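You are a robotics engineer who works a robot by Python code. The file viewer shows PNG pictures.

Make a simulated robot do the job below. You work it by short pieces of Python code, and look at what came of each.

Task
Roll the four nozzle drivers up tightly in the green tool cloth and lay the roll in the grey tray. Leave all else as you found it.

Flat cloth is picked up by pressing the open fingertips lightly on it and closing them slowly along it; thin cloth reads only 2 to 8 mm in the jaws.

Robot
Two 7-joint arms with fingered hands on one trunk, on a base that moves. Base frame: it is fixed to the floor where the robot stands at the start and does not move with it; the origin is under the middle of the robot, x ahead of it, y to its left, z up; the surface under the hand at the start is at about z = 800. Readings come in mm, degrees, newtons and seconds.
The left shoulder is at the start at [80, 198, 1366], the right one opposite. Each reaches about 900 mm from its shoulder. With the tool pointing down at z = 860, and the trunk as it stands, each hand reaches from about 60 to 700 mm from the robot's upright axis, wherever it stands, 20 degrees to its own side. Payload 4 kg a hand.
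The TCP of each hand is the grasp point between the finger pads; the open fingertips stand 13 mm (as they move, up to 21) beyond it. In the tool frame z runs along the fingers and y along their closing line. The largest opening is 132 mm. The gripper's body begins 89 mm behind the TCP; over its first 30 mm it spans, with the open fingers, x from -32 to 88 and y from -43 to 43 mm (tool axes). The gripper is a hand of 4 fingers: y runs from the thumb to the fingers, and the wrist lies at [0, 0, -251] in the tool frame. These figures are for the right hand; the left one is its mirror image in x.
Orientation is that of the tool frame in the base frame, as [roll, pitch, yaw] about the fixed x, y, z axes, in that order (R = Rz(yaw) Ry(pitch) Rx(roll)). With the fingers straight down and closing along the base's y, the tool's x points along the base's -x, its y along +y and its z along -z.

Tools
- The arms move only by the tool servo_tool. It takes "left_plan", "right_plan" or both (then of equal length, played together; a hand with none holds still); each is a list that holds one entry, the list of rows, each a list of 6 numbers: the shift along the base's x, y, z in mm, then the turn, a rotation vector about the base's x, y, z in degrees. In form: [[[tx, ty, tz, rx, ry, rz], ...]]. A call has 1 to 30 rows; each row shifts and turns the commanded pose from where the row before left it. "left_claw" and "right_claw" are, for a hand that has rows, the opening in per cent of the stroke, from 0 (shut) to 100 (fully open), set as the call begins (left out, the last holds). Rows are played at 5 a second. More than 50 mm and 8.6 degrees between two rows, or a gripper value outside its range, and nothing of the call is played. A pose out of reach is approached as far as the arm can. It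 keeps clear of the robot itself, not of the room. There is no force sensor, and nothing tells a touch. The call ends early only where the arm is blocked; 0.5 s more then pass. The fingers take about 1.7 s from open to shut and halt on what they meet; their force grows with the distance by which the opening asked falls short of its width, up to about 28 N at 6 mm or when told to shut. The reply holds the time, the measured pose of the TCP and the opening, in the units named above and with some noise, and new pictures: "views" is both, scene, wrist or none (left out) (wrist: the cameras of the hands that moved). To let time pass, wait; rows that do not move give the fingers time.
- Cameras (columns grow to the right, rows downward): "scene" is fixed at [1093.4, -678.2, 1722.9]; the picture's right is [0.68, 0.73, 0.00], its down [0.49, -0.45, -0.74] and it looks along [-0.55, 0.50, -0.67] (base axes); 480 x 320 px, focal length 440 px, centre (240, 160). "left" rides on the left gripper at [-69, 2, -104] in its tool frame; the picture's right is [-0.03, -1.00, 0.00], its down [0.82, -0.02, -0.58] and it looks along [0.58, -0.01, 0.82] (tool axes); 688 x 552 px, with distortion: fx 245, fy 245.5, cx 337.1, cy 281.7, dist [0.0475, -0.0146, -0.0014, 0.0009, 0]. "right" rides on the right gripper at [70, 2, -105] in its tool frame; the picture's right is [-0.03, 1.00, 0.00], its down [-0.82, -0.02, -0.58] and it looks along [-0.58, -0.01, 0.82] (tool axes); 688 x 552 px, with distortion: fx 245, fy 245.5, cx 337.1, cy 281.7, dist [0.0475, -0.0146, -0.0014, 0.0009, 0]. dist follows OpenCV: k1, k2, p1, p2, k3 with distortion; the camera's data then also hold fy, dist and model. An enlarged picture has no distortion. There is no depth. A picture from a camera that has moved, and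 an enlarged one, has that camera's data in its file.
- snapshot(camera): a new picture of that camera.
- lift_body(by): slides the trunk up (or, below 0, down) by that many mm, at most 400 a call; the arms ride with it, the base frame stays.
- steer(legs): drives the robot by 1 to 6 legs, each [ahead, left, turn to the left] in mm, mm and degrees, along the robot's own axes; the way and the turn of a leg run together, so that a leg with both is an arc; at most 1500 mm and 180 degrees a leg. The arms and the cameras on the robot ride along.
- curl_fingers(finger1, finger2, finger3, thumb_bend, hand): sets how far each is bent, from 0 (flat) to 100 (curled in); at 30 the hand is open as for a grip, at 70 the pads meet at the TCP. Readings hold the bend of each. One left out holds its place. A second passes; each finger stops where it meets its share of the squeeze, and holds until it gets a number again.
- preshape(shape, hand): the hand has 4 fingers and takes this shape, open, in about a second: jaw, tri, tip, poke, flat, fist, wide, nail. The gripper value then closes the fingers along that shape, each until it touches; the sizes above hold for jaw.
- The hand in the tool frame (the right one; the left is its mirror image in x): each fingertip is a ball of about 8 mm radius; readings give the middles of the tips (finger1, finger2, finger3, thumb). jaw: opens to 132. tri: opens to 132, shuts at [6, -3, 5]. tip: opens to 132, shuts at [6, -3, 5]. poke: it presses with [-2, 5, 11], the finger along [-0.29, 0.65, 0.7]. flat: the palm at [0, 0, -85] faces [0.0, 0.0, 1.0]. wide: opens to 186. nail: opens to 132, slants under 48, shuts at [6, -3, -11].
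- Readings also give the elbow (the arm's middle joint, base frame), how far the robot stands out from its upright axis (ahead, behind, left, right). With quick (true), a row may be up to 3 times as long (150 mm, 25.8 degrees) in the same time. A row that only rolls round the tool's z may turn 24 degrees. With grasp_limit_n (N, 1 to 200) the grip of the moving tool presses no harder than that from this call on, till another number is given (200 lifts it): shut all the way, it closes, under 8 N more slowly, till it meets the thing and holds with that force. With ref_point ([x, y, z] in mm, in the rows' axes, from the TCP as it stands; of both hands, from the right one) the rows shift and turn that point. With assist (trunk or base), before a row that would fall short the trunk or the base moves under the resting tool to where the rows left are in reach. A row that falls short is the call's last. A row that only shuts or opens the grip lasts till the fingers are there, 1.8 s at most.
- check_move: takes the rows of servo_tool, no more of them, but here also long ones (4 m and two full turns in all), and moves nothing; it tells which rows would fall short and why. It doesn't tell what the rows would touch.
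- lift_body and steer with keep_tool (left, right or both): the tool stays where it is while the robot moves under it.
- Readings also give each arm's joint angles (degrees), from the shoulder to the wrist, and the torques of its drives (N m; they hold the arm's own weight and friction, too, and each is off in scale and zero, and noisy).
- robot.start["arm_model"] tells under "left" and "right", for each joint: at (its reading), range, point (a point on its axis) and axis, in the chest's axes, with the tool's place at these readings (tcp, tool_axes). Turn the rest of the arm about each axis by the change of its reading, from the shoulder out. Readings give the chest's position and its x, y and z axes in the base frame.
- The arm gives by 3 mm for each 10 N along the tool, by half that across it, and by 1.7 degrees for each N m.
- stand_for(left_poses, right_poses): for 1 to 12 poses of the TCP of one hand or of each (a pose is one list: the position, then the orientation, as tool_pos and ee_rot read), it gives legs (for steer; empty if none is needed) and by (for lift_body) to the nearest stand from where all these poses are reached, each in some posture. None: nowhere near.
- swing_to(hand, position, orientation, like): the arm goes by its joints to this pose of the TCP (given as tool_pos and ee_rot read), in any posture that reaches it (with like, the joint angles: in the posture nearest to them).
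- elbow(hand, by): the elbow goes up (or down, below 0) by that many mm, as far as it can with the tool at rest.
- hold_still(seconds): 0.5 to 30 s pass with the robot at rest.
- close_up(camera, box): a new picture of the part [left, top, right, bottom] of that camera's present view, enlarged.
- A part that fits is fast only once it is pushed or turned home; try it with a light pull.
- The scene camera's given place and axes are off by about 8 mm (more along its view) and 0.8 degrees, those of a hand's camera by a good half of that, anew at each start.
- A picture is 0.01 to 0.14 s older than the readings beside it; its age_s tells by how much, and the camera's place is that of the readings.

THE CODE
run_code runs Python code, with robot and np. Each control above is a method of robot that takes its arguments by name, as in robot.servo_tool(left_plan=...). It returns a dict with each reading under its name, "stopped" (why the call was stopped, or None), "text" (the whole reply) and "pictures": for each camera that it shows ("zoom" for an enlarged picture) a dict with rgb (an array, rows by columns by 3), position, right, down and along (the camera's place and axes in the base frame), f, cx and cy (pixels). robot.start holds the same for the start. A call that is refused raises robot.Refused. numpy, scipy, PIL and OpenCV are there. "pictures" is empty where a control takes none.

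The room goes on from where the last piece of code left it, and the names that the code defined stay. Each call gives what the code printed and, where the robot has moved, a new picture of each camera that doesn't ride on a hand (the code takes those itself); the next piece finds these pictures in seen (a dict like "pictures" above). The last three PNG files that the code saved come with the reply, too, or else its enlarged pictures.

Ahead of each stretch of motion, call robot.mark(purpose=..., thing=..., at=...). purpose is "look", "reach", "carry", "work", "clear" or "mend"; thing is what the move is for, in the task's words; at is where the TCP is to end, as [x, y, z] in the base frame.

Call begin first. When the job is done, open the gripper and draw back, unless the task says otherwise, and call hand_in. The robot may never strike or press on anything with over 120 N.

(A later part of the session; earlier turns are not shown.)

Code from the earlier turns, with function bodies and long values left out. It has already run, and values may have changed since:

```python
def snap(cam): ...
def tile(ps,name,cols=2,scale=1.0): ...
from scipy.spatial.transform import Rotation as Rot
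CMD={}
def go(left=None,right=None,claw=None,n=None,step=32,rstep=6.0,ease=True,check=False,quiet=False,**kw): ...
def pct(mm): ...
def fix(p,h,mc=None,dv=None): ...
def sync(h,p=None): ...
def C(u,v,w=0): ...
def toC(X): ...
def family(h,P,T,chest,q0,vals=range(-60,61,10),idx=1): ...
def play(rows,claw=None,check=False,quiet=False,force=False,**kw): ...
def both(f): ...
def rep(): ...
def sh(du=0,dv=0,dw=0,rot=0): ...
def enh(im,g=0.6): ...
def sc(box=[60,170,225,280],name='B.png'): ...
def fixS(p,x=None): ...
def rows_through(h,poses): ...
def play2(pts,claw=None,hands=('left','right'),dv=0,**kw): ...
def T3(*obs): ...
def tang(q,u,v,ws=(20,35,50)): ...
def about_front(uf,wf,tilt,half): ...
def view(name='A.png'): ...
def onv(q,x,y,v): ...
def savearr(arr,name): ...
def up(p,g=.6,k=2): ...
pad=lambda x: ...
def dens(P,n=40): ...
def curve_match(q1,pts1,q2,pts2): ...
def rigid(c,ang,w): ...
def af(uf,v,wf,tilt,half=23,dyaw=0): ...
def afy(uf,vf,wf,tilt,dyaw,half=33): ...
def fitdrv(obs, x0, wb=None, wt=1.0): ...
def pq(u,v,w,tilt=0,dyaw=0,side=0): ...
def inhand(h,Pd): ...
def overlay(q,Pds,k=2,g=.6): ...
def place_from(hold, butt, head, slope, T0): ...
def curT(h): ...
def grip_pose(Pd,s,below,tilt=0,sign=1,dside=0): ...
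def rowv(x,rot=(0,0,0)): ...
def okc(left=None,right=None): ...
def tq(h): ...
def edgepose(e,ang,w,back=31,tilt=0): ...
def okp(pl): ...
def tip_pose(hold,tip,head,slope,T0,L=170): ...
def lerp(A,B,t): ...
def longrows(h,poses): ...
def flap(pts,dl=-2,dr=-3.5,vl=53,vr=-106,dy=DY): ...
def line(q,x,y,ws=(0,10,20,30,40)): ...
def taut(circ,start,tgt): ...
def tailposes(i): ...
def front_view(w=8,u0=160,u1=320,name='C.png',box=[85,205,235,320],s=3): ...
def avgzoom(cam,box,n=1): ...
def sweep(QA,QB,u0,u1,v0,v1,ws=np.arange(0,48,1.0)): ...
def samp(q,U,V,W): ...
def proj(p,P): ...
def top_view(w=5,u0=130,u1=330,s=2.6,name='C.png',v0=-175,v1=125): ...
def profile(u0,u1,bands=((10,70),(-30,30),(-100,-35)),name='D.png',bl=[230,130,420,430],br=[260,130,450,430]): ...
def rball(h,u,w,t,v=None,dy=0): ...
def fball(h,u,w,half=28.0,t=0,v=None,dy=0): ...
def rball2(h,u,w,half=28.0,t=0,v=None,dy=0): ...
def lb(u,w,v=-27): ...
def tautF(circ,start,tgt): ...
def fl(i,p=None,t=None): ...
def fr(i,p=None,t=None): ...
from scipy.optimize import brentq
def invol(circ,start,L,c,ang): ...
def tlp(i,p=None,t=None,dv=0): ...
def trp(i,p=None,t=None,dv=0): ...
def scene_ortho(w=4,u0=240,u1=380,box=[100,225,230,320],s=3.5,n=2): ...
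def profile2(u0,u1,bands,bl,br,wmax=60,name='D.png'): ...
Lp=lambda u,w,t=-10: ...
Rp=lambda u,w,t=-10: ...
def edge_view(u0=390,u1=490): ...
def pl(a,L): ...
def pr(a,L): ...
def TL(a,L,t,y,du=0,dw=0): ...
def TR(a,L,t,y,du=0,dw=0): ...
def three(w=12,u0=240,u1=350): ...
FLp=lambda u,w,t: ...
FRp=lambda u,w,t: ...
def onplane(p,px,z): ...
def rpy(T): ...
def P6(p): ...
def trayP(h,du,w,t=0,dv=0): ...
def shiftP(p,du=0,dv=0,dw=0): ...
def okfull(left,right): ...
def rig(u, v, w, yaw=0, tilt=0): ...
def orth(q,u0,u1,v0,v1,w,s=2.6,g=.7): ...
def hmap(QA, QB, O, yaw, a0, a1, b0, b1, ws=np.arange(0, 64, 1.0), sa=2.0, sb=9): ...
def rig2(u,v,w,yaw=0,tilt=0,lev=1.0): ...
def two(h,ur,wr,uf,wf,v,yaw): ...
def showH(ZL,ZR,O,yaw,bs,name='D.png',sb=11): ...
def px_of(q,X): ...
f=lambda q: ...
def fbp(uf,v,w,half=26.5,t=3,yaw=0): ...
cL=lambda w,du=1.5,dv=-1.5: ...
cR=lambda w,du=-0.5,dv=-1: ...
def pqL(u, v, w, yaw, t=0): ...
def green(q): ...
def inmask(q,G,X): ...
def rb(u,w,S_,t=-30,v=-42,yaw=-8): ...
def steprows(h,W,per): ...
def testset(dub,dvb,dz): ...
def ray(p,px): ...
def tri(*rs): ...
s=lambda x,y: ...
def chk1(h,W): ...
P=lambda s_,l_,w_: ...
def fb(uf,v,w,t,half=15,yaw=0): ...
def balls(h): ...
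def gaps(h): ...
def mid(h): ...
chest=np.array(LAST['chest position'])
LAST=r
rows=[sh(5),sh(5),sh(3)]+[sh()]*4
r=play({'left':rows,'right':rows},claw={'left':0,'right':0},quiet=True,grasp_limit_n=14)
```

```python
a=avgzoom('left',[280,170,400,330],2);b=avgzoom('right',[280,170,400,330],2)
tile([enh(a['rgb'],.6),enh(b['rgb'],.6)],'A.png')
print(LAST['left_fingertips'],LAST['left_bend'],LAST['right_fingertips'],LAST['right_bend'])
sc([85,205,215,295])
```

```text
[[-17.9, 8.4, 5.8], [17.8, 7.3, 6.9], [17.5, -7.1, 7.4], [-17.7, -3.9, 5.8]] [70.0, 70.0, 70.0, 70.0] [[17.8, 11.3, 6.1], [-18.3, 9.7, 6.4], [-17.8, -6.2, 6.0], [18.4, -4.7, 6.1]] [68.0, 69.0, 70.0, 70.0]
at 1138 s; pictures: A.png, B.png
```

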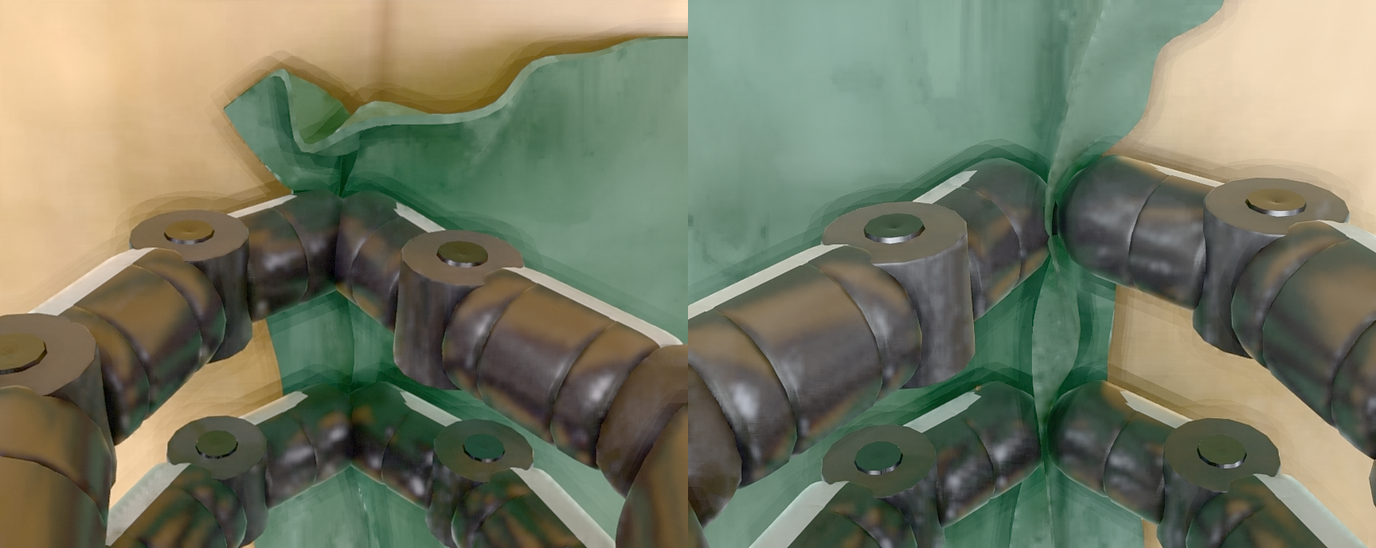

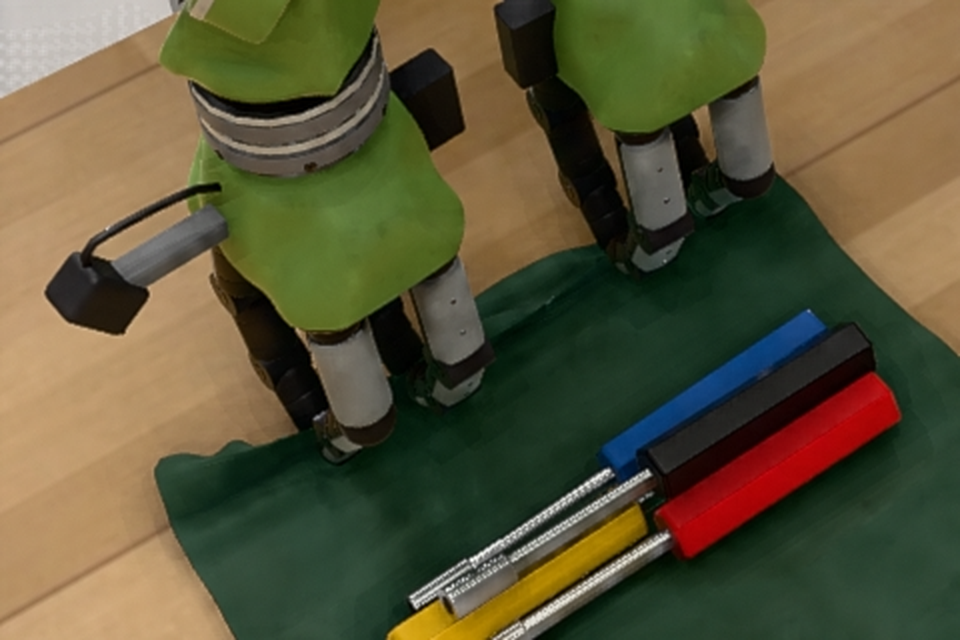

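```python
CL1=[(257.8,10.8,11),(274.8,25,11),(293.1,10.8,11)]
CR1=[(266,6,5),(282.5,10.8,11),(285,24.5,6),(297.8,6,5)]
def invF(circ,start,L,c,ang):
    d=np.array([-np.cos(np.radians(ang)),np.sin(np.radians(ang))])
    f=lambda r: tautF(circ,start,np.array(c)+r*d)-L
    r=brentq(f,24,160);return np.array(c)+r*d
for a in (10,30,50,70,90,105,120,135,145,155):
    try: print(a,invF(CL1,(258,0),87,(275,12),a).round(1),end=' ')
    except Exception as e: print(a,'-',end=' ')
    try: print(invF(CR1,(266,0),87,(283,12),a).round(1))
    except Exception as e: print('-')
chest=np.array(LAST['chest position'])
for u,w,t in ((200,45,0),(230,72,0),(280,65,8),(305,45,20),(315,25,28)):
    print(u,w,t);family('right',*pq(u,-63,w,t,5),chest,LAST['right_joint angles'],range(-50,1,10))
```

```text
10 - [184.1  29.4]
30 [194.8  58.3] [201.9  58.8]
50 [221.6  75.7] [228.   77.6]
70 [250.2  80.3] [256.6  84.6]
90 [275.   74.2] [283.   81.6]
105 [289.2  65.2] [299.7  74.4]
120 [299.3  54.1] [313.3  64.5]
135 [304.4  41.4] [323.  52.]
145 [304.7  32.8] [326.9  42.7]
155 [302.7  24.9] [328.5  33.2]
200 45 0
-50 [  6. -50.  57.  92. 137. 123. -52.] [[88, -361, 1251], [143, -372, 1089], [243, -391, 1069], [444, -429, 1102]]
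-40 [  6. -40.  40. 103. 132. 131. -57.] [[108, -365, 1231], [145, -372, 1063], [246, -391, 1052], [444, -429, 1102]]
-30 [  6. -30.  23. 114. 128. 138. -62.] [[132, -369, 1214], [148, -373, 1043], [250, -392, 1039], [444, -429, 1102]]
-20 [  6. -20.   5. 125. 124. 143. -66.] [[158, -374, 1202], [151, -373, 1030], [253, -392, 1030], [444, -429, 1102]]
-10 [  6. -10. -14. 135. 123. 144. -67.] [[185, -380, 1194], [152, -373, 1026], [254, -393, 1027], [444, -429, 1102]]
230 72 0
-50 [  5. -50.  68.  83. 135. 127. -54.] [[87, -362, 1251], [173, -378, 1103], [274, -396, 1087], [474, -432, 1129]]
-40 [  5. -40.  52.  95. 129. 136. -60.] [[108, -366, 1231], [177, -378, 1074], [279, -397, 1068], [474, -432, 1129]]
-30 [  5. -30.  35. 106. 122. 145. -67.] [[131, -370, 1214], [182, -379, 1050], [284, -398, 1052], [474, -432, 1129]]
-20 [  5. -20.  18. 117. 115. 154. -74.] [[158, -375, 1202], [187, -380, 1033], [289, -399, 1041], [474, -432, 1129]]
-10 [  5. -10.  -1. 127. 110. 160. -79.] [[185, -380, 1194], [190, -381, 1023], [292, -399, 1035], [474, -432, 1129]]
0 [  5.  -0. -20. 137. 109. 160. -80.] [[214, -385, 1192], [191, -381, 1022], [292, -399, 1034], [474, -432, 1129]]
280 65 8
-40 [  4. -40.  90.  41. 137. 123. -50.] [[107, -369, 1231], [257, -392, 1151], [354, -406, 1116], [560, -438, 1119]]
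-30 [  4. -30.  65.  65. 125. 139. -61.] [[131, -372, 1214], [257, -392, 1098], [358, -407, 1081], [560, -438, 1119]]
-20 [  4. -20.  45.  81. 114. 153. -73.] [[157, -376, 1202], [261, -392, 1065], [363, -408, 1059], [560, -438, 1119]]
305 45 20
-10 [  3. -10.  58.  45. 118. 147. -67.] [[185, -381, 1194], [333, -401, 1109], [431, -414, 1077], [636, -441, 1086]]
315 25 28
at 1138 s; pictures: none, as the robot has not moved
```

```python
fl1=lambda a,L=87: invF(CL1,(258,0),L,(275,12),a)
fr1=lambda a,L=86: invF(CR1,(266,0),L,(283,12),a)
robot.mark(purpose='work',thing='fold the near edge of the green tool cloth over the nozzle drivers',at=[float(x) for x in C(303,60,30)])
r=go(left=[pq(177,61,24,0,1.5),pq(185,61,42,0,2)],right=[pq(184,-63.5,24,0,6),pq(192,-63.5,42,0,5)],quiet=True,step=14)
rep();print(gaps('left'),gaps('right'))
view();sc([85,195,225,295])
```

```text
left tcp [185.5  59.7  47. ] cmd [185.   61.   47.2] open 0.3 tips [[181.0, 41.0, 43.0], [180.0, 77.0, 42.0], [190.0, 41.0, 42.0], [187.0, 78.0, 43.0]] tq [7.96, 10.79, 5.55]
right tcp [192.4 -60.5  47.8] cmd [192.  -63.5  47.2] open 0.0 tips [[183.0, -79.0, 42.0], [182.0, -44.0, 42.0], [198.0, -78.0, 42.0], [197.0, -42.0, 42.0]] tq [0.41, 7.98, 5.28]
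[-7.1, -8.3] [-1.1, -0.8]
at 1142 s; pictures: scene, A.png, B.png
```

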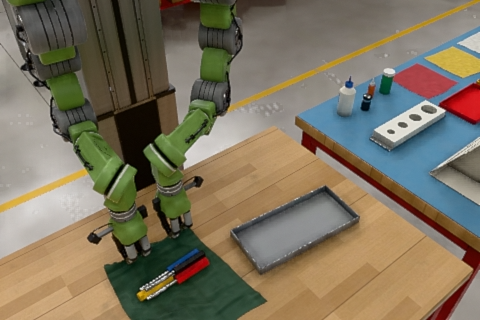

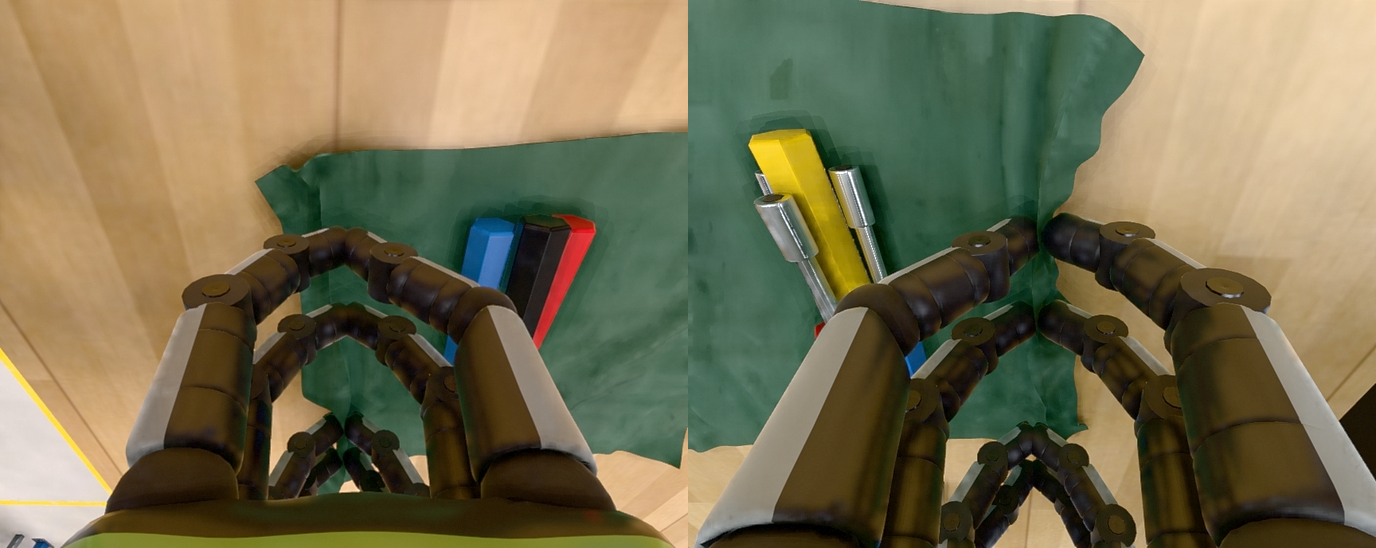

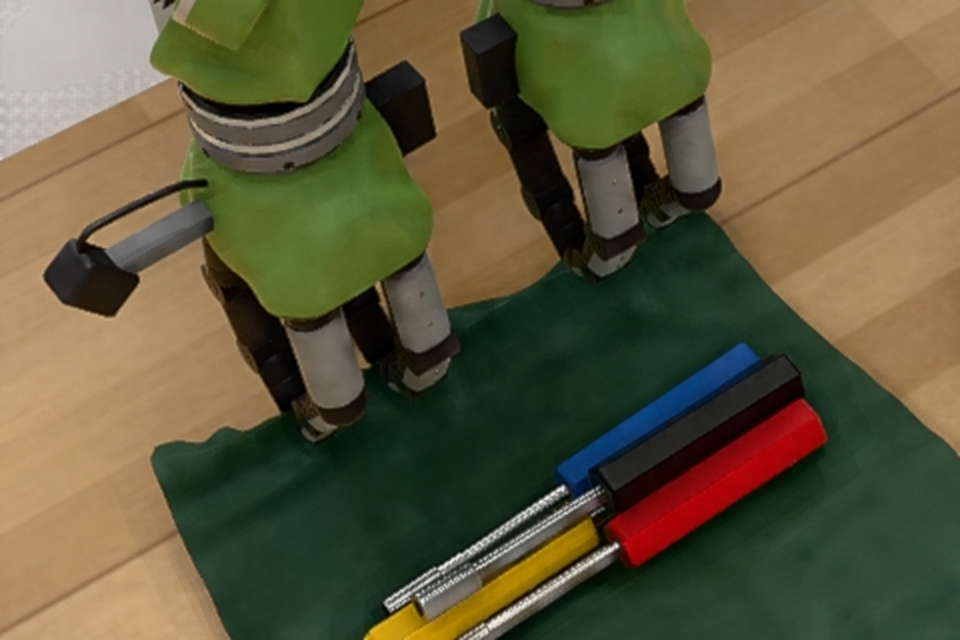

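```python
Lf,Rf=top_view(w=2,u0=110,u1=260,s=3.4,v0=-110,v1=140)
a=avgzoom('left',[230,130,420,440],2);savearr(enh(a['rgb'],.6),'A.png')
```

```text
at 1146 s; pictures: C.png, A.png
```

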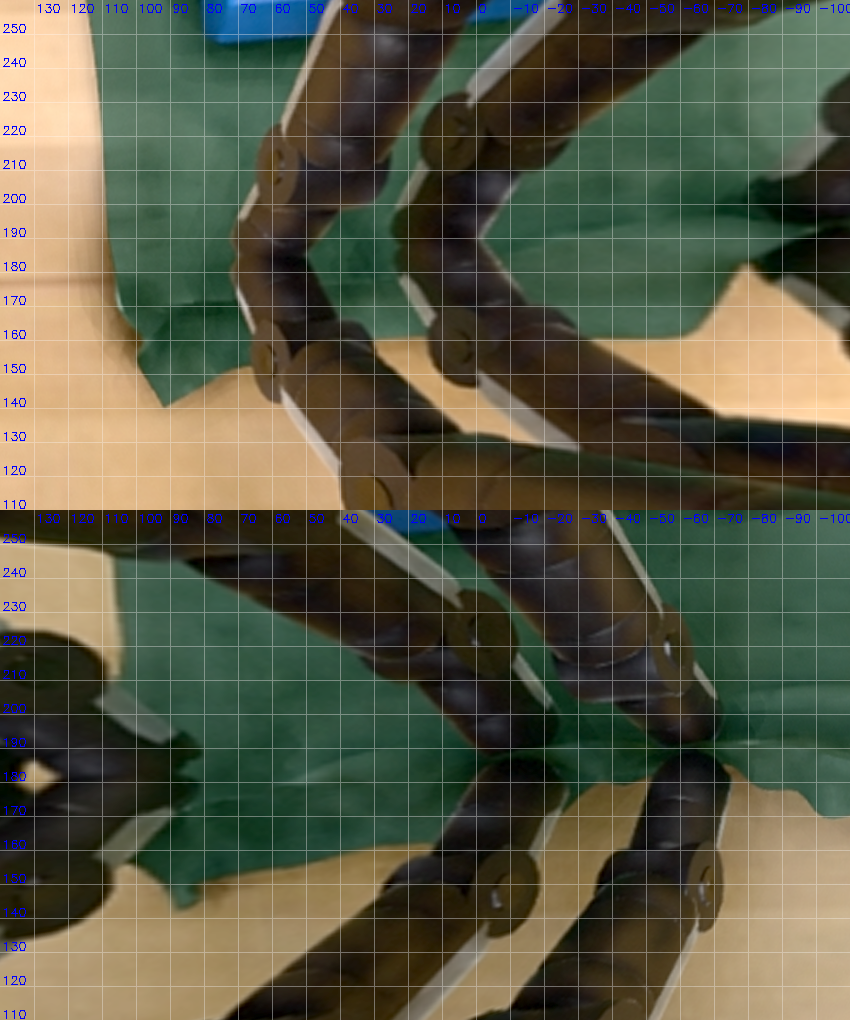

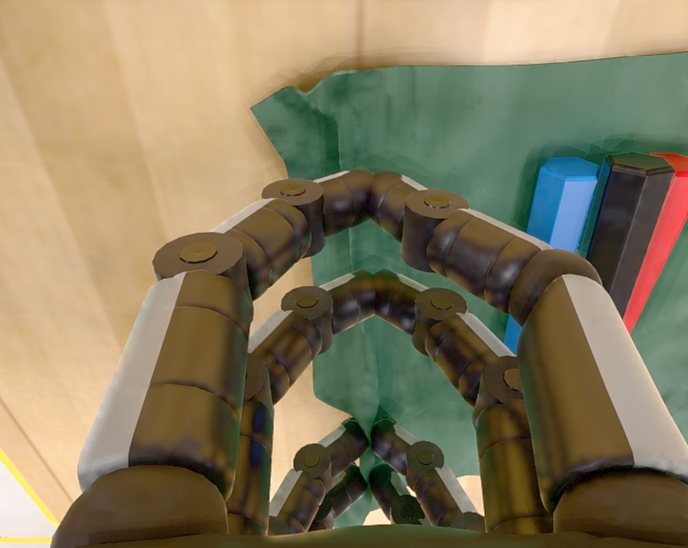

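```python
robot.mark(purpose='mend',thing='near edge of the green tool cloth',at=[float(x) for x in C(173,60,11)])
r=go(left=[pq(175,60,26,0,5),pq(173,60,5.3,0,6)],right=[pq(188,-63.5,32,0,5),pq(186,-63.5,26,0,5)],claw={'left':pct(24)},quiet=True,step=9)
rep();view('C.png')
r=play({'left':[sh()]*7},claw={'left':0},quiet=True,grasp_limit_n=14)
rep();print(gaps('left'),gaps('right'))
a=avgzoom('left',[280,170,400,350],2);savearr(enh(a['rgb'],.6),'A.png')
```

```text
left tcp [172.9  60.   15.6] cmd [173.   60.   10.5] open 24.2 tips [[151.0, 76.0, 11.0], [156.0, 40.0, 11.0], [195.0, 44.0, 10.0], [190.0, 80.0, 11.0]] tq [4.3, 7.2, 2.89]
right tcp [186.3 -60.2  31.8] cmd [186.  -63.5  31.2] open 0.0 tips [[177.0, -79.0, 26.0], [176.0, -43.0, 26.0], [192.0, -78.0, 26.0], [191.0, -42.0, 26.0]] tq [0.0, 8.11, 5.79]
left tcp [172.2  58.5  15. ] cmd [173.   60.   10.5] open 0.0 tips [[163.0, 75.0, 10.0], [170.0, 40.0, 8.0], [178.0, 77.0, 10.0], [186.0, 42.0, 8.0]] tq [3.73, 6.29, 2.42]
right tcp [186.1 -60.4  32. ] cmd [186.  -63.5  31.2] open 0.0 tips [[177.0, -79.0, 26.0], [176.0, -44.0, 26.0], [191.0, -78.0, 26.0], [191.0, -42.0, 26.0]] tq [0.04, 8.1, 5.2]
[-0.7, -0.5] [-1.1, -0.8]
at 1151 s; pictures: scene, C.png, A.png
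```

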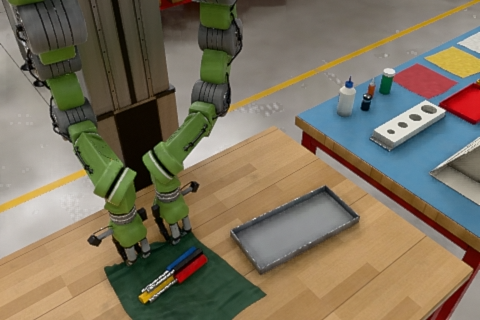

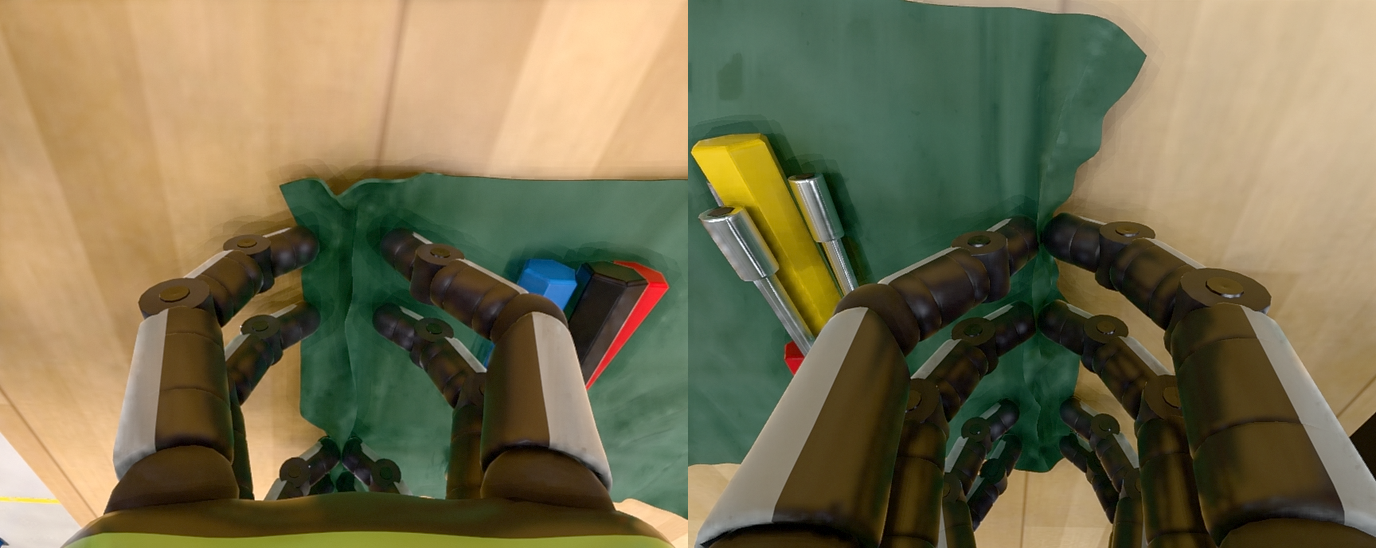

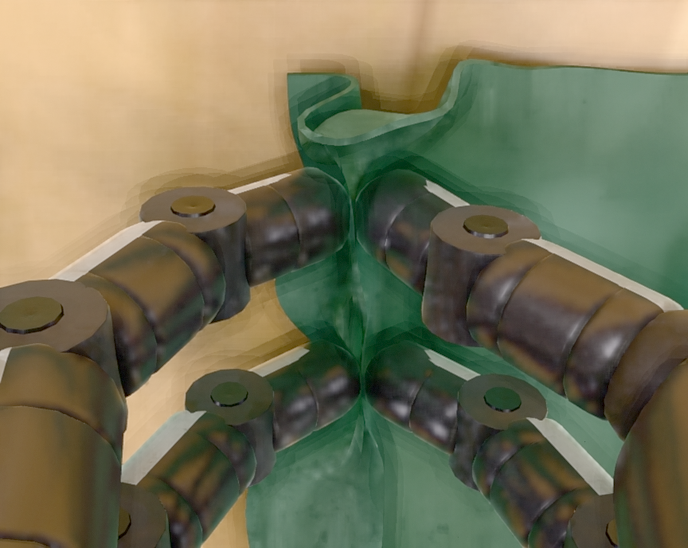

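```python
Lf=fix(avgzoom('left',[344,100,688,500],2),'left');Rf=fix(avgzoom('right',[0,60,344,460],2),'right')
savearr(np.vstack([orth(Lf,200,330,-130,130,11,3.4),orth(Rf,200,330,-130,130,11,3.4)]),'C.png')
z=sc([110,225,230,315])
zs=fixS(z)
savearr(orth(zs,200,330,-130,130,11,3.4),'D.png')
```

```text
at 1151 s; pictures: C.png, B.png, D.png
```

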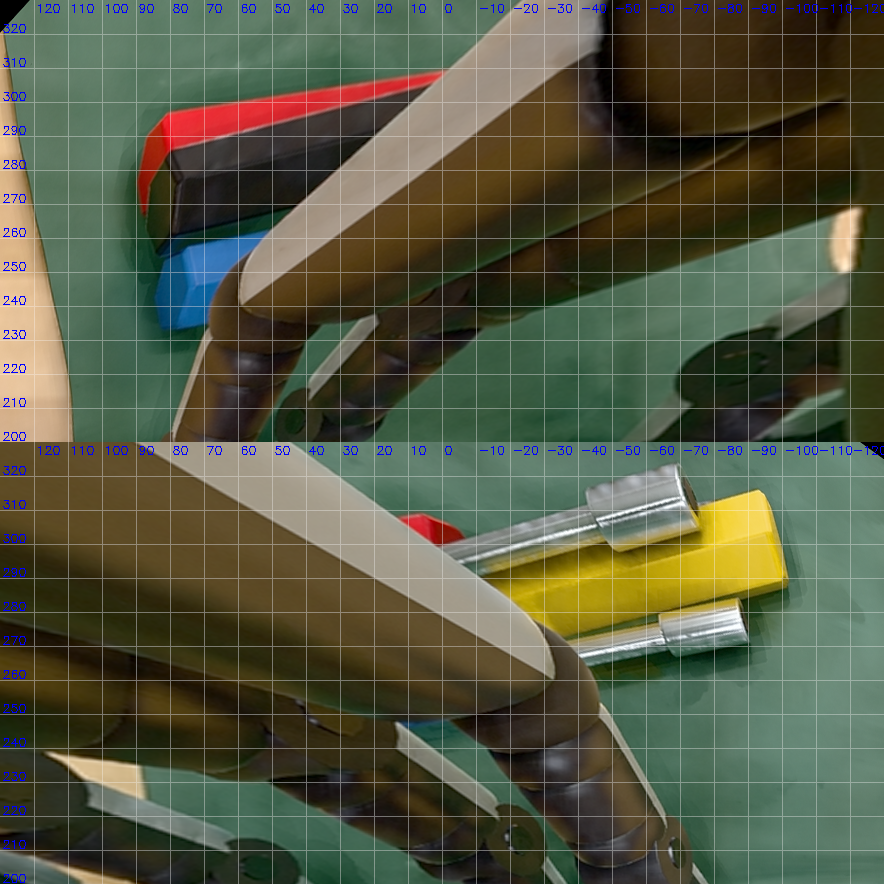

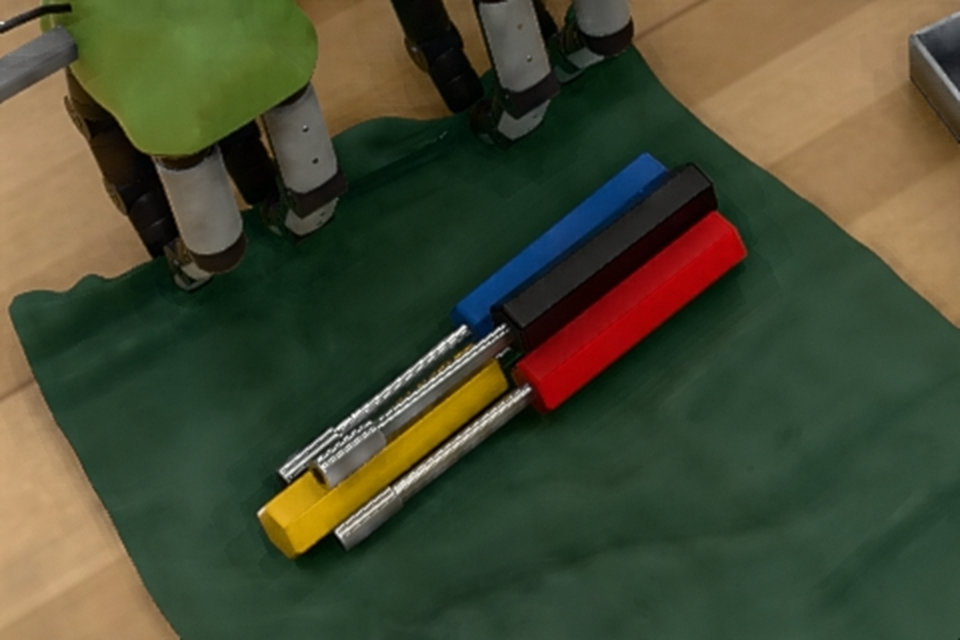

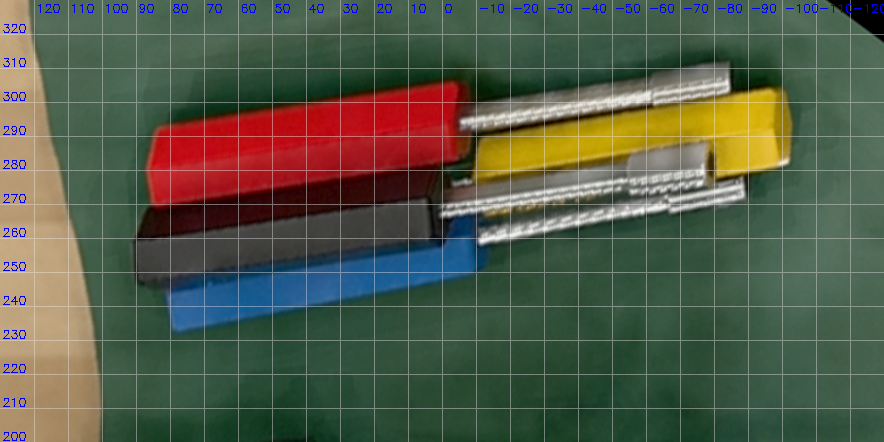

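```python
CL1=[(247,10.8,11),(266,24.5,11),(285,10.8,11)]
CR1=[(269.5,6,5),(285.5,10.8,11),(288,24.5,6),(302.5,6,5)]
fl1=lambda a,L=78: invF(CL1,(247,0),L,(266,12),a)
fr1=lambda a,L=85: invF(CR1,(269.5,0),L,(286,12),a)
for a in (10,30,50,70,90,105,120,135,145,155):
    for f_ in (fl1,fr1):
        try: print(a,f_(a).round(1),end=' ')
        except Exception as e: print(a,'-',end=' ')
    print()
def sw(f_,a,t,v0,uc,yaw=9,dv=0):
    p=f_(a);return pq(p[0],v0+dv+(p[0]-uc)*np.tan(np.radians(yaw)),p[1],t,yaw)
# left offsets: actual = cmd + (0,-1); right actual = cmd + (0,+3)
WL=[pq(178,61,26,0,7)]+[sw(fl1,a,t,60,172) for a,t in ((30,0),(50,0),(70,2),(90,6))]
WR=[pq(192,-62.5,38,0,6)]+[sw(fr1,a,t,-63.5,186) for a,t in ((30,0),(50,0),(70,2),(90,6))]
print([np.round(toC(w[0]),0).tolist() for w in WL]);print([np.round(toC(w[0]),0).tolist() for w in WR])
print(okc(WL,WR))
WL2=[sw(fl1,a,t,60,172) for a,t in ((105,10),(120,15),(132,20))];WR2=[sw(fr1,a,t,-63.5,186) for a,t in ((110,10),(130,15),(150,20))]
print(okfull(WL+WL2,WR+WR2))
```

```text
10 - 10 [189.6  29. ] 
30 [192.6  54.4] 30 [207.   57.6] 
50 [218.2  68.9] 50 [232.5  75.8] 
70 [244.6  70.9] 70 [260.3  82.6] 
90 [266.   63.3] 90 [286.   79.7] 
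105 [277.3  54.1] 105 [302.3  72.7] 
120 [284.4  43.8] 120 [315.4  63. ] 
135 [285.7  31.7] 135 [324.8  50.8] 
145 - 145 [328.4  41.7] 
155 - 155 [329.9  32.5] 
[[178.0, 61.0, 31.0], [193.0, 63.0, 60.0], [218.0, 67.0, 74.0], [245.0, 72.0, 76.0], [267.0, 75.0, 68.0]]
[[192.0, -62.0, 43.0], [207.0, -60.0, 63.0], [232.0, -56.0, 81.0], [260.0, -52.0, 88.0], [287.0, -48.0, 85.0]]
ok
every row is in reach
left fingertips at the last pose, as now bent (base frame): [[535.0, -279.0, 838.0], [540.0, -315.0, 837.0], [555.0, -314.0, 831.0], [549.0, -279.0, 833.0]]
right fingertips at the last pose, as now bent (base frame): [[566.0, -437.0, 840.0], [566.0, -401.0, 840.0], [580.0, -400.0, 834.0], [580.0, -436.0, 835.0]]
at 1151 s; pictures: scene
```

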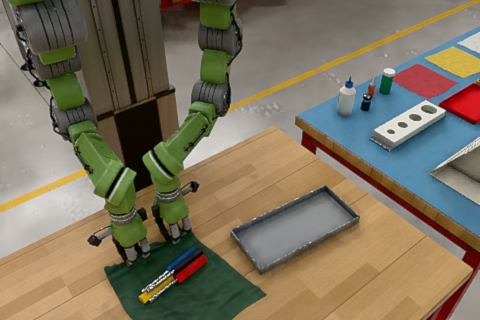

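```python
robot.mark(purpose='work',thing='fold the near edge of the green tool cloth over the nozzle drivers',at=[float(x) for x in C(288,78,36)])
r=go(left=WL,right=WR,quiet=True,step=16)
rep();print(gaps('left'),gaps('right'))
view();sc([100,205,250,305])
```

```text
left tcp [263.8  74.7  70. ] cmd [266.5  75.   68.5] open 0.0 tips [[253.0, 91.0, 66.0], [261.0, 56.0, 66.0], [268.0, 94.0, 64.0], [277.0, 59.0, 63.0]] tq [10.41, 11.54, 5.96]
right tcp [286.  -45.6  86.2] cmd [286.5 -47.6  84.8] open 0.0 tips [[274.0, -30.0, 82.0], [277.0, -65.0, 81.0], [292.0, -63.0, 80.0], [288.0, -27.0, 80.0]] tq [6.7, 11.14, 4.85]
[0.4, -0.5] [-1.1, -1.9]
at 1154 s; pictures: scene, A.png, B.png
```

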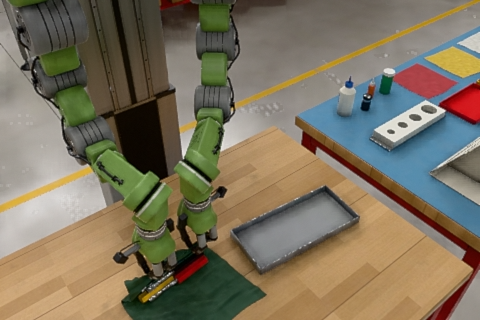

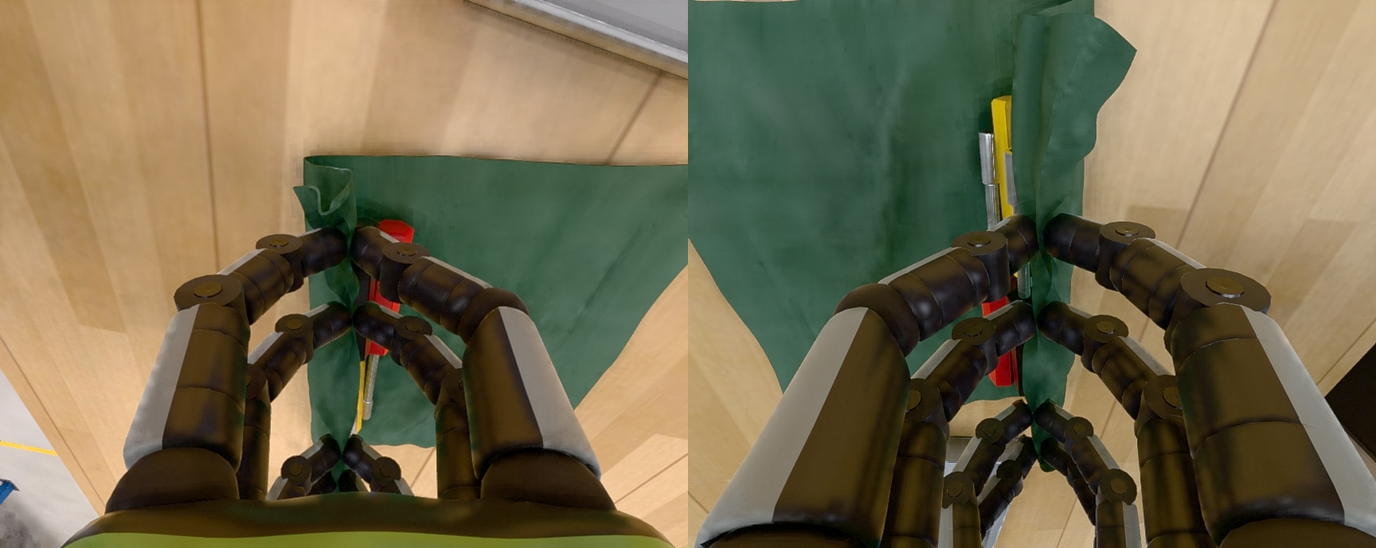

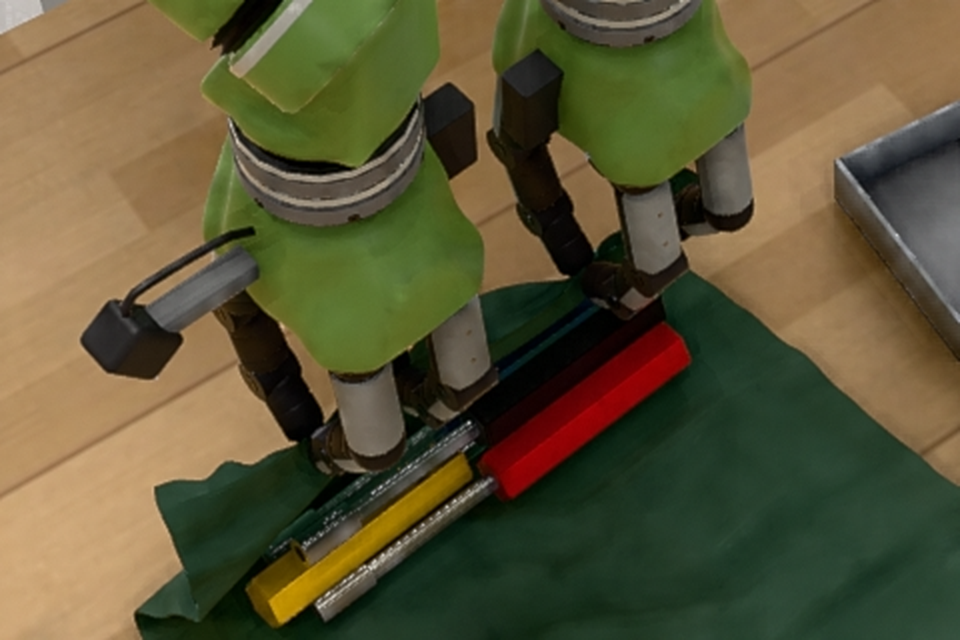

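```python
WL2=[pq(280,77,54,11,9),pq(288,78,45,17,9),pq(292,78.5,36,24,9)]
WR2=[pq(306,-45,70,11,9),pq(321,-42.5,54,17,9),pq(328,-41.5,34,24,9)]
print(okc(WL2,WR2))
r=go(left=WL2,right=WR2,quiet=True,step=12)
rep();print(gaps('left'),gaps('right'),LAST['right_joint angles'])
view();sc([100,205,250,305])
```

```text
ok
left tcp [292.7  78.9  40.9] cmd [294.1  78.8  40.8] open 0.0 tips [[281.0, 95.0, 39.0], [289.0, 60.0, 39.0], [295.0, 98.0, 33.0], [302.0, 62.0, 32.0]] tq [14.75, 11.69, 5.35]
right tcp [330.6 -38.4  40.5] cmd [330.1 -41.2  38.8] open 0.0 tips [[321.0, -58.0, 39.0], [318.0, -22.0, 39.0], [334.0, -56.0, 33.0], [330.0, -20.0, 33.0]] tq [11.85, 11.9, 5.42]
[-1.3, -0.5] [-1.1, -1.9] [-1.8, 2.3, 45.0, 42.9, 114.9, 150.7, -69.1]
at 1157 s; pictures: scene, A.png, B.png
```

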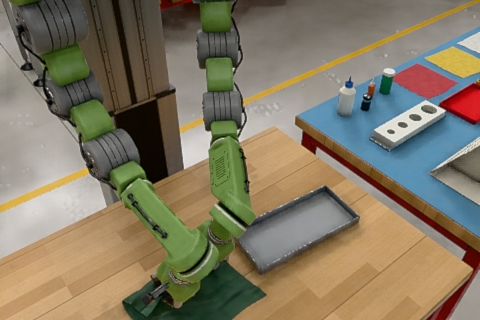

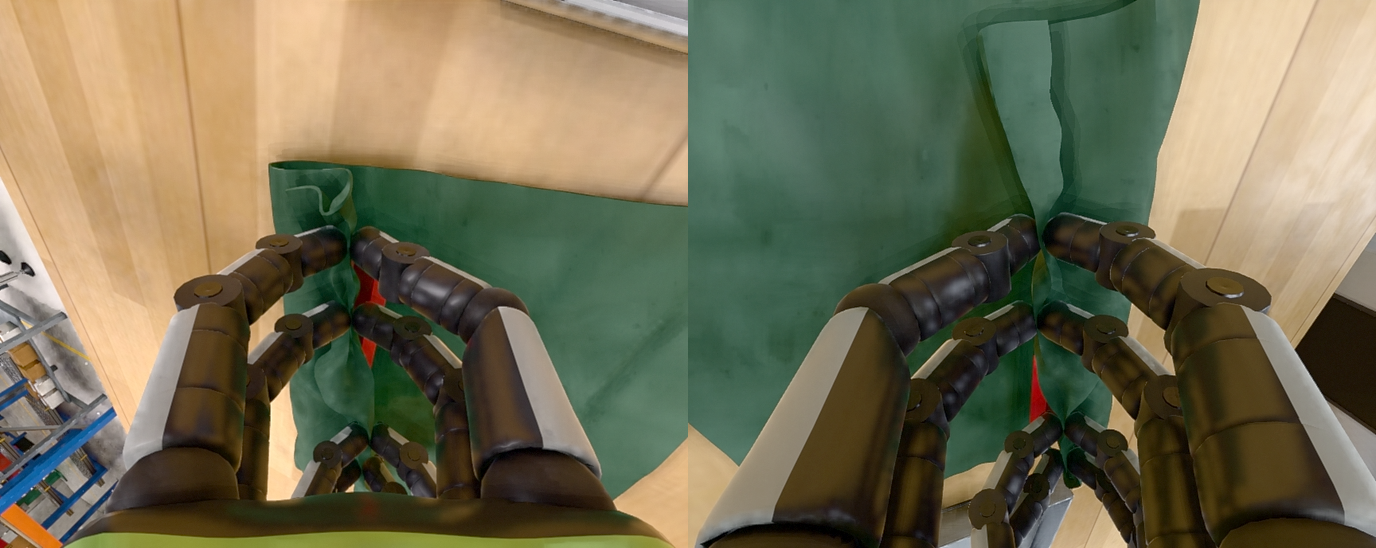

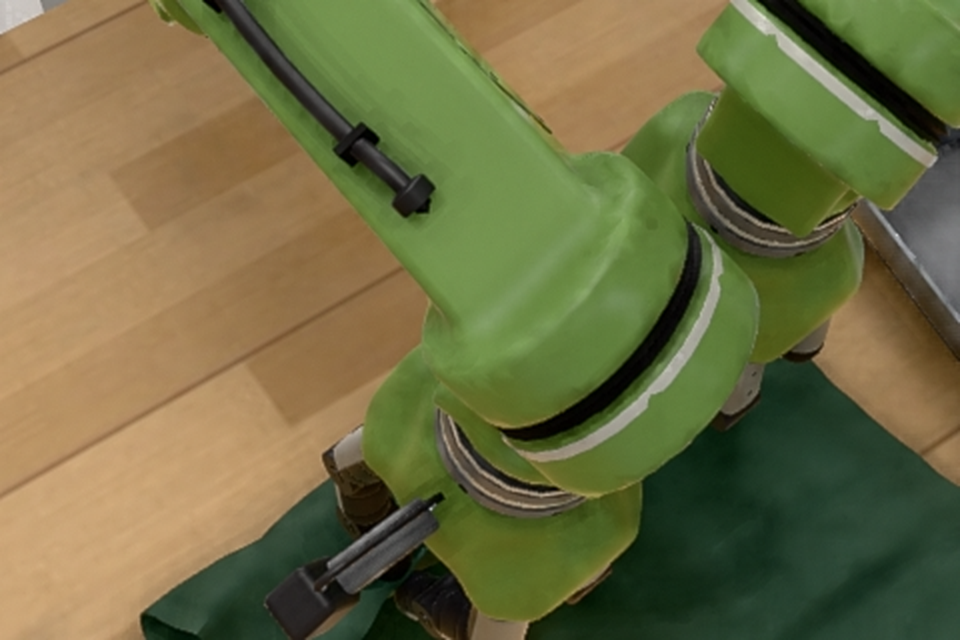

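```python
for p in ((292,36),(297,31),(302,24)): print(p,round(tautF(CL1,(247,0),p),1))
for p in ((326,36),(330,14),(327,13)): print(p,round(tautF(CR1,(269.5,0),p),1))
a=avgzoom('left',[240,140,440,440],2);b=avgzoom('right',[250,0,530,440],2)
tile([enh(a['rgb'],.6),enh(b['rgb'],.6)],'A.png')
```

```text
(292, 36) 84.0
(297, 31) 89.3
(302, 24) 95.8
(326, 36) 81.5
(330, 14) 88.2
(327, 13) 85.9
at 1157 s; pictures: A.png
```

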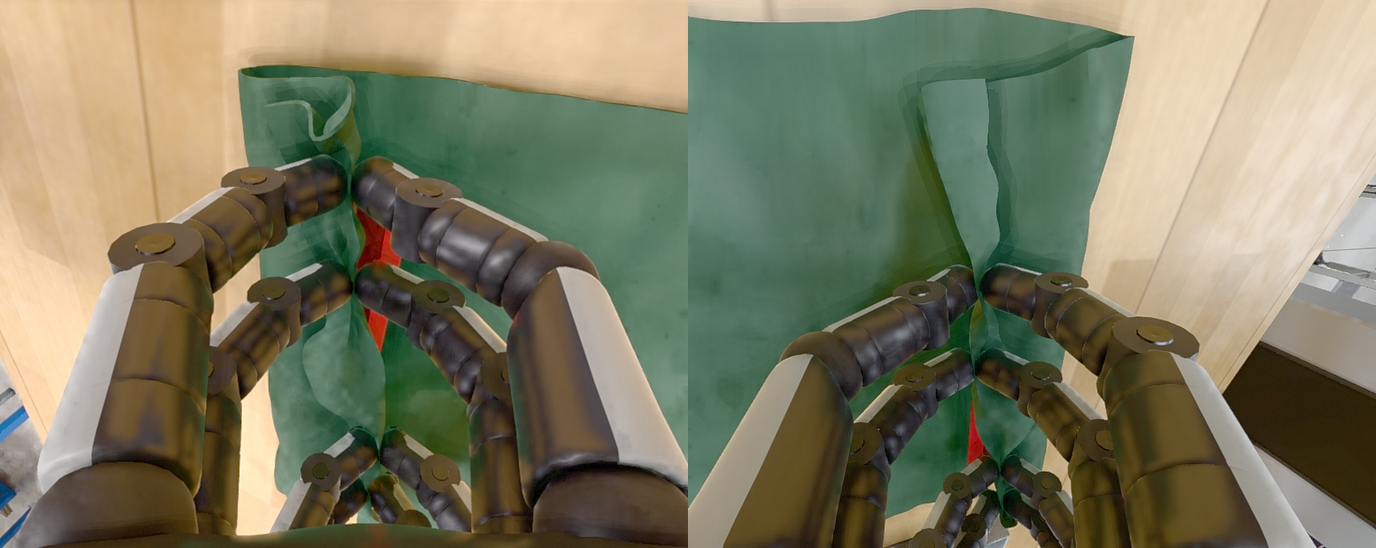

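```python
A_=fix(a,'left');B_=fix(b,'right')
savearr(np.vstack([orth(A_,220,350,-60,130,11,4),orth(B_,220,350,-60,130,11,4)]),'C.png')
```

```text
at 1157 s; pictures: C.png
```

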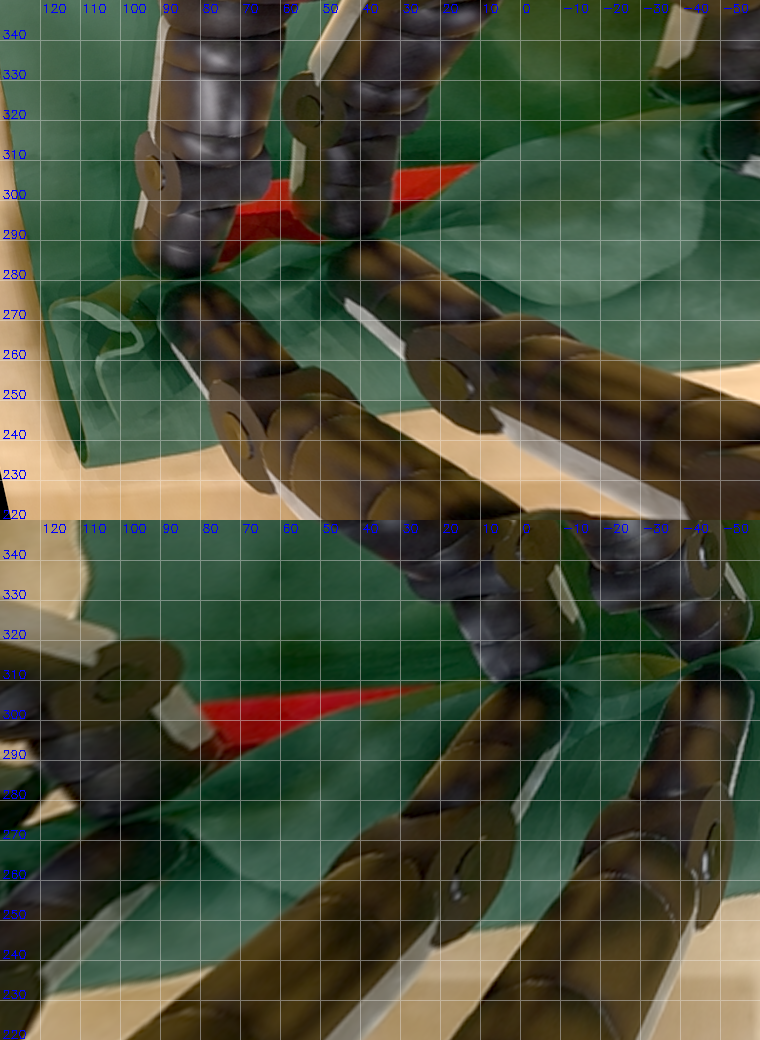

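```python
r=go(right=[pq(330,-41.5,26,20,9),pq(329,-41.5,18,14,9)],quiet=True,step=8)
WL=[rb(293.5,35.5,27,24,78,8),rb(301.5,30.3,27,22,79,8),rb(309.5,22.5,27,17,80,8),rb(315,14.5,27,8,81,8),rb(330,13,27,4,83,8)]
WR=[rb(322,18,27,12,-42.5,8),rb(325,17,27,10,-42,8),rb(329,16,27,8,-41.5,8),rb(334,16,27,6,-41,8),rb(344,18,27,4,-40,8)]
rows={'left':steprows('left',WL,[2,2,2,2,3]),'right':steprows('right',WR,[2,2,2,2,3])}
r=play(rows,claw={'left':pct(11),'right':pct(11)},quiet=True)
rep();print(gaps('left'),gaps('right'))
view()
```

```text
left tcp [342.5  85.6  19.5] cmd [343.7  84.9  17.2] open 11.1 tips [[327.0, 65.0, 15.0], [326.0, 102.0, 16.0], [352.0, 105.0, 12.0], [361.0, 70.0, 13.0]] tq [11.53, 10.71, 4.42]
right tcp [359.3 -36.2  21.4] cmd [357.7 -38.1  22.2] open 12.1 tips [[344.0, -20.0, 17.0], [347.0, -56.0, 18.0], [371.0, -17.0, 16.0], [375.0, -52.0, 15.0]] tq [8.82, 10.85, 4.82]
[18.7, 10.4] [12.2, 10.7]
at 1162 s; pictures: scene, A.png
```

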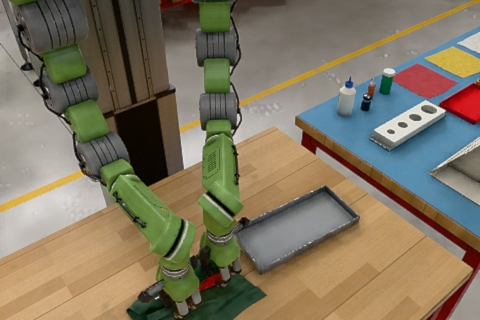

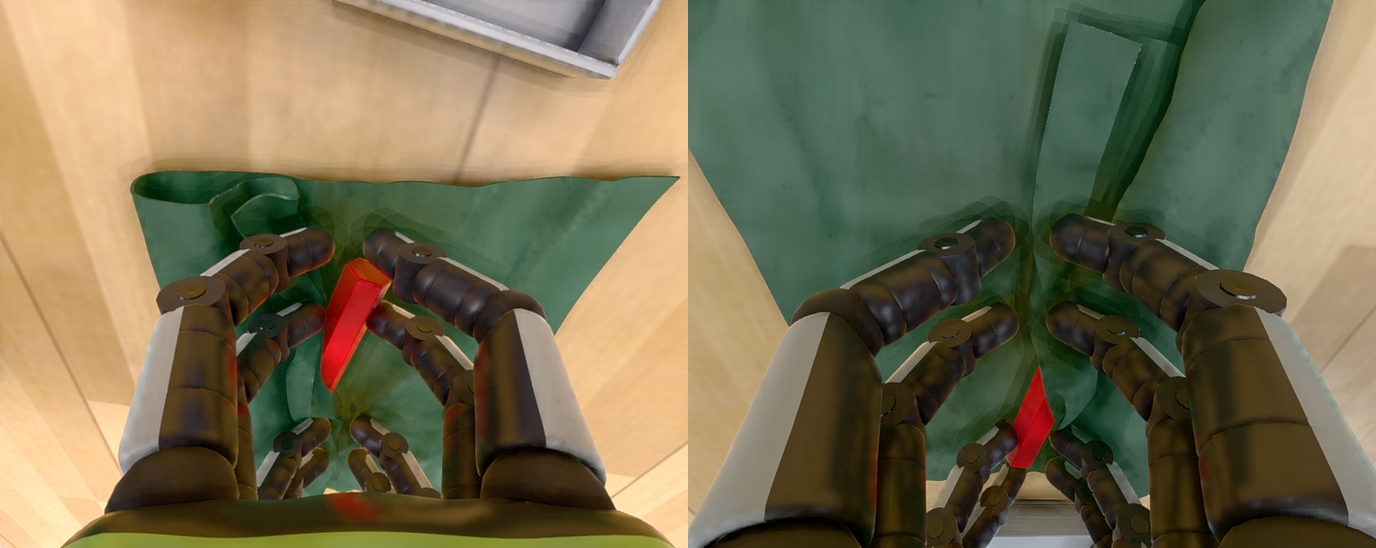

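```python
a=avgzoom('left',[110,140,470,440],2);b=avgzoom('right',[230,190,530,500],2)
tile([enh(a['rgb'],.6),enh(b['rgb'],.6)],'A.png')
Lf=fix(snap('left'),'left');Rf=fix(snap('right'),'right')
savearr(np.vstack([orth(Lf,220,400,-150,140,11,3),orth(Rf,220,400,-150,140,11,3)]),'C.png')
z=sc([115,245,275,320])
```

```text
at 1163 s; pictures: A.png, C.png, B.png
```

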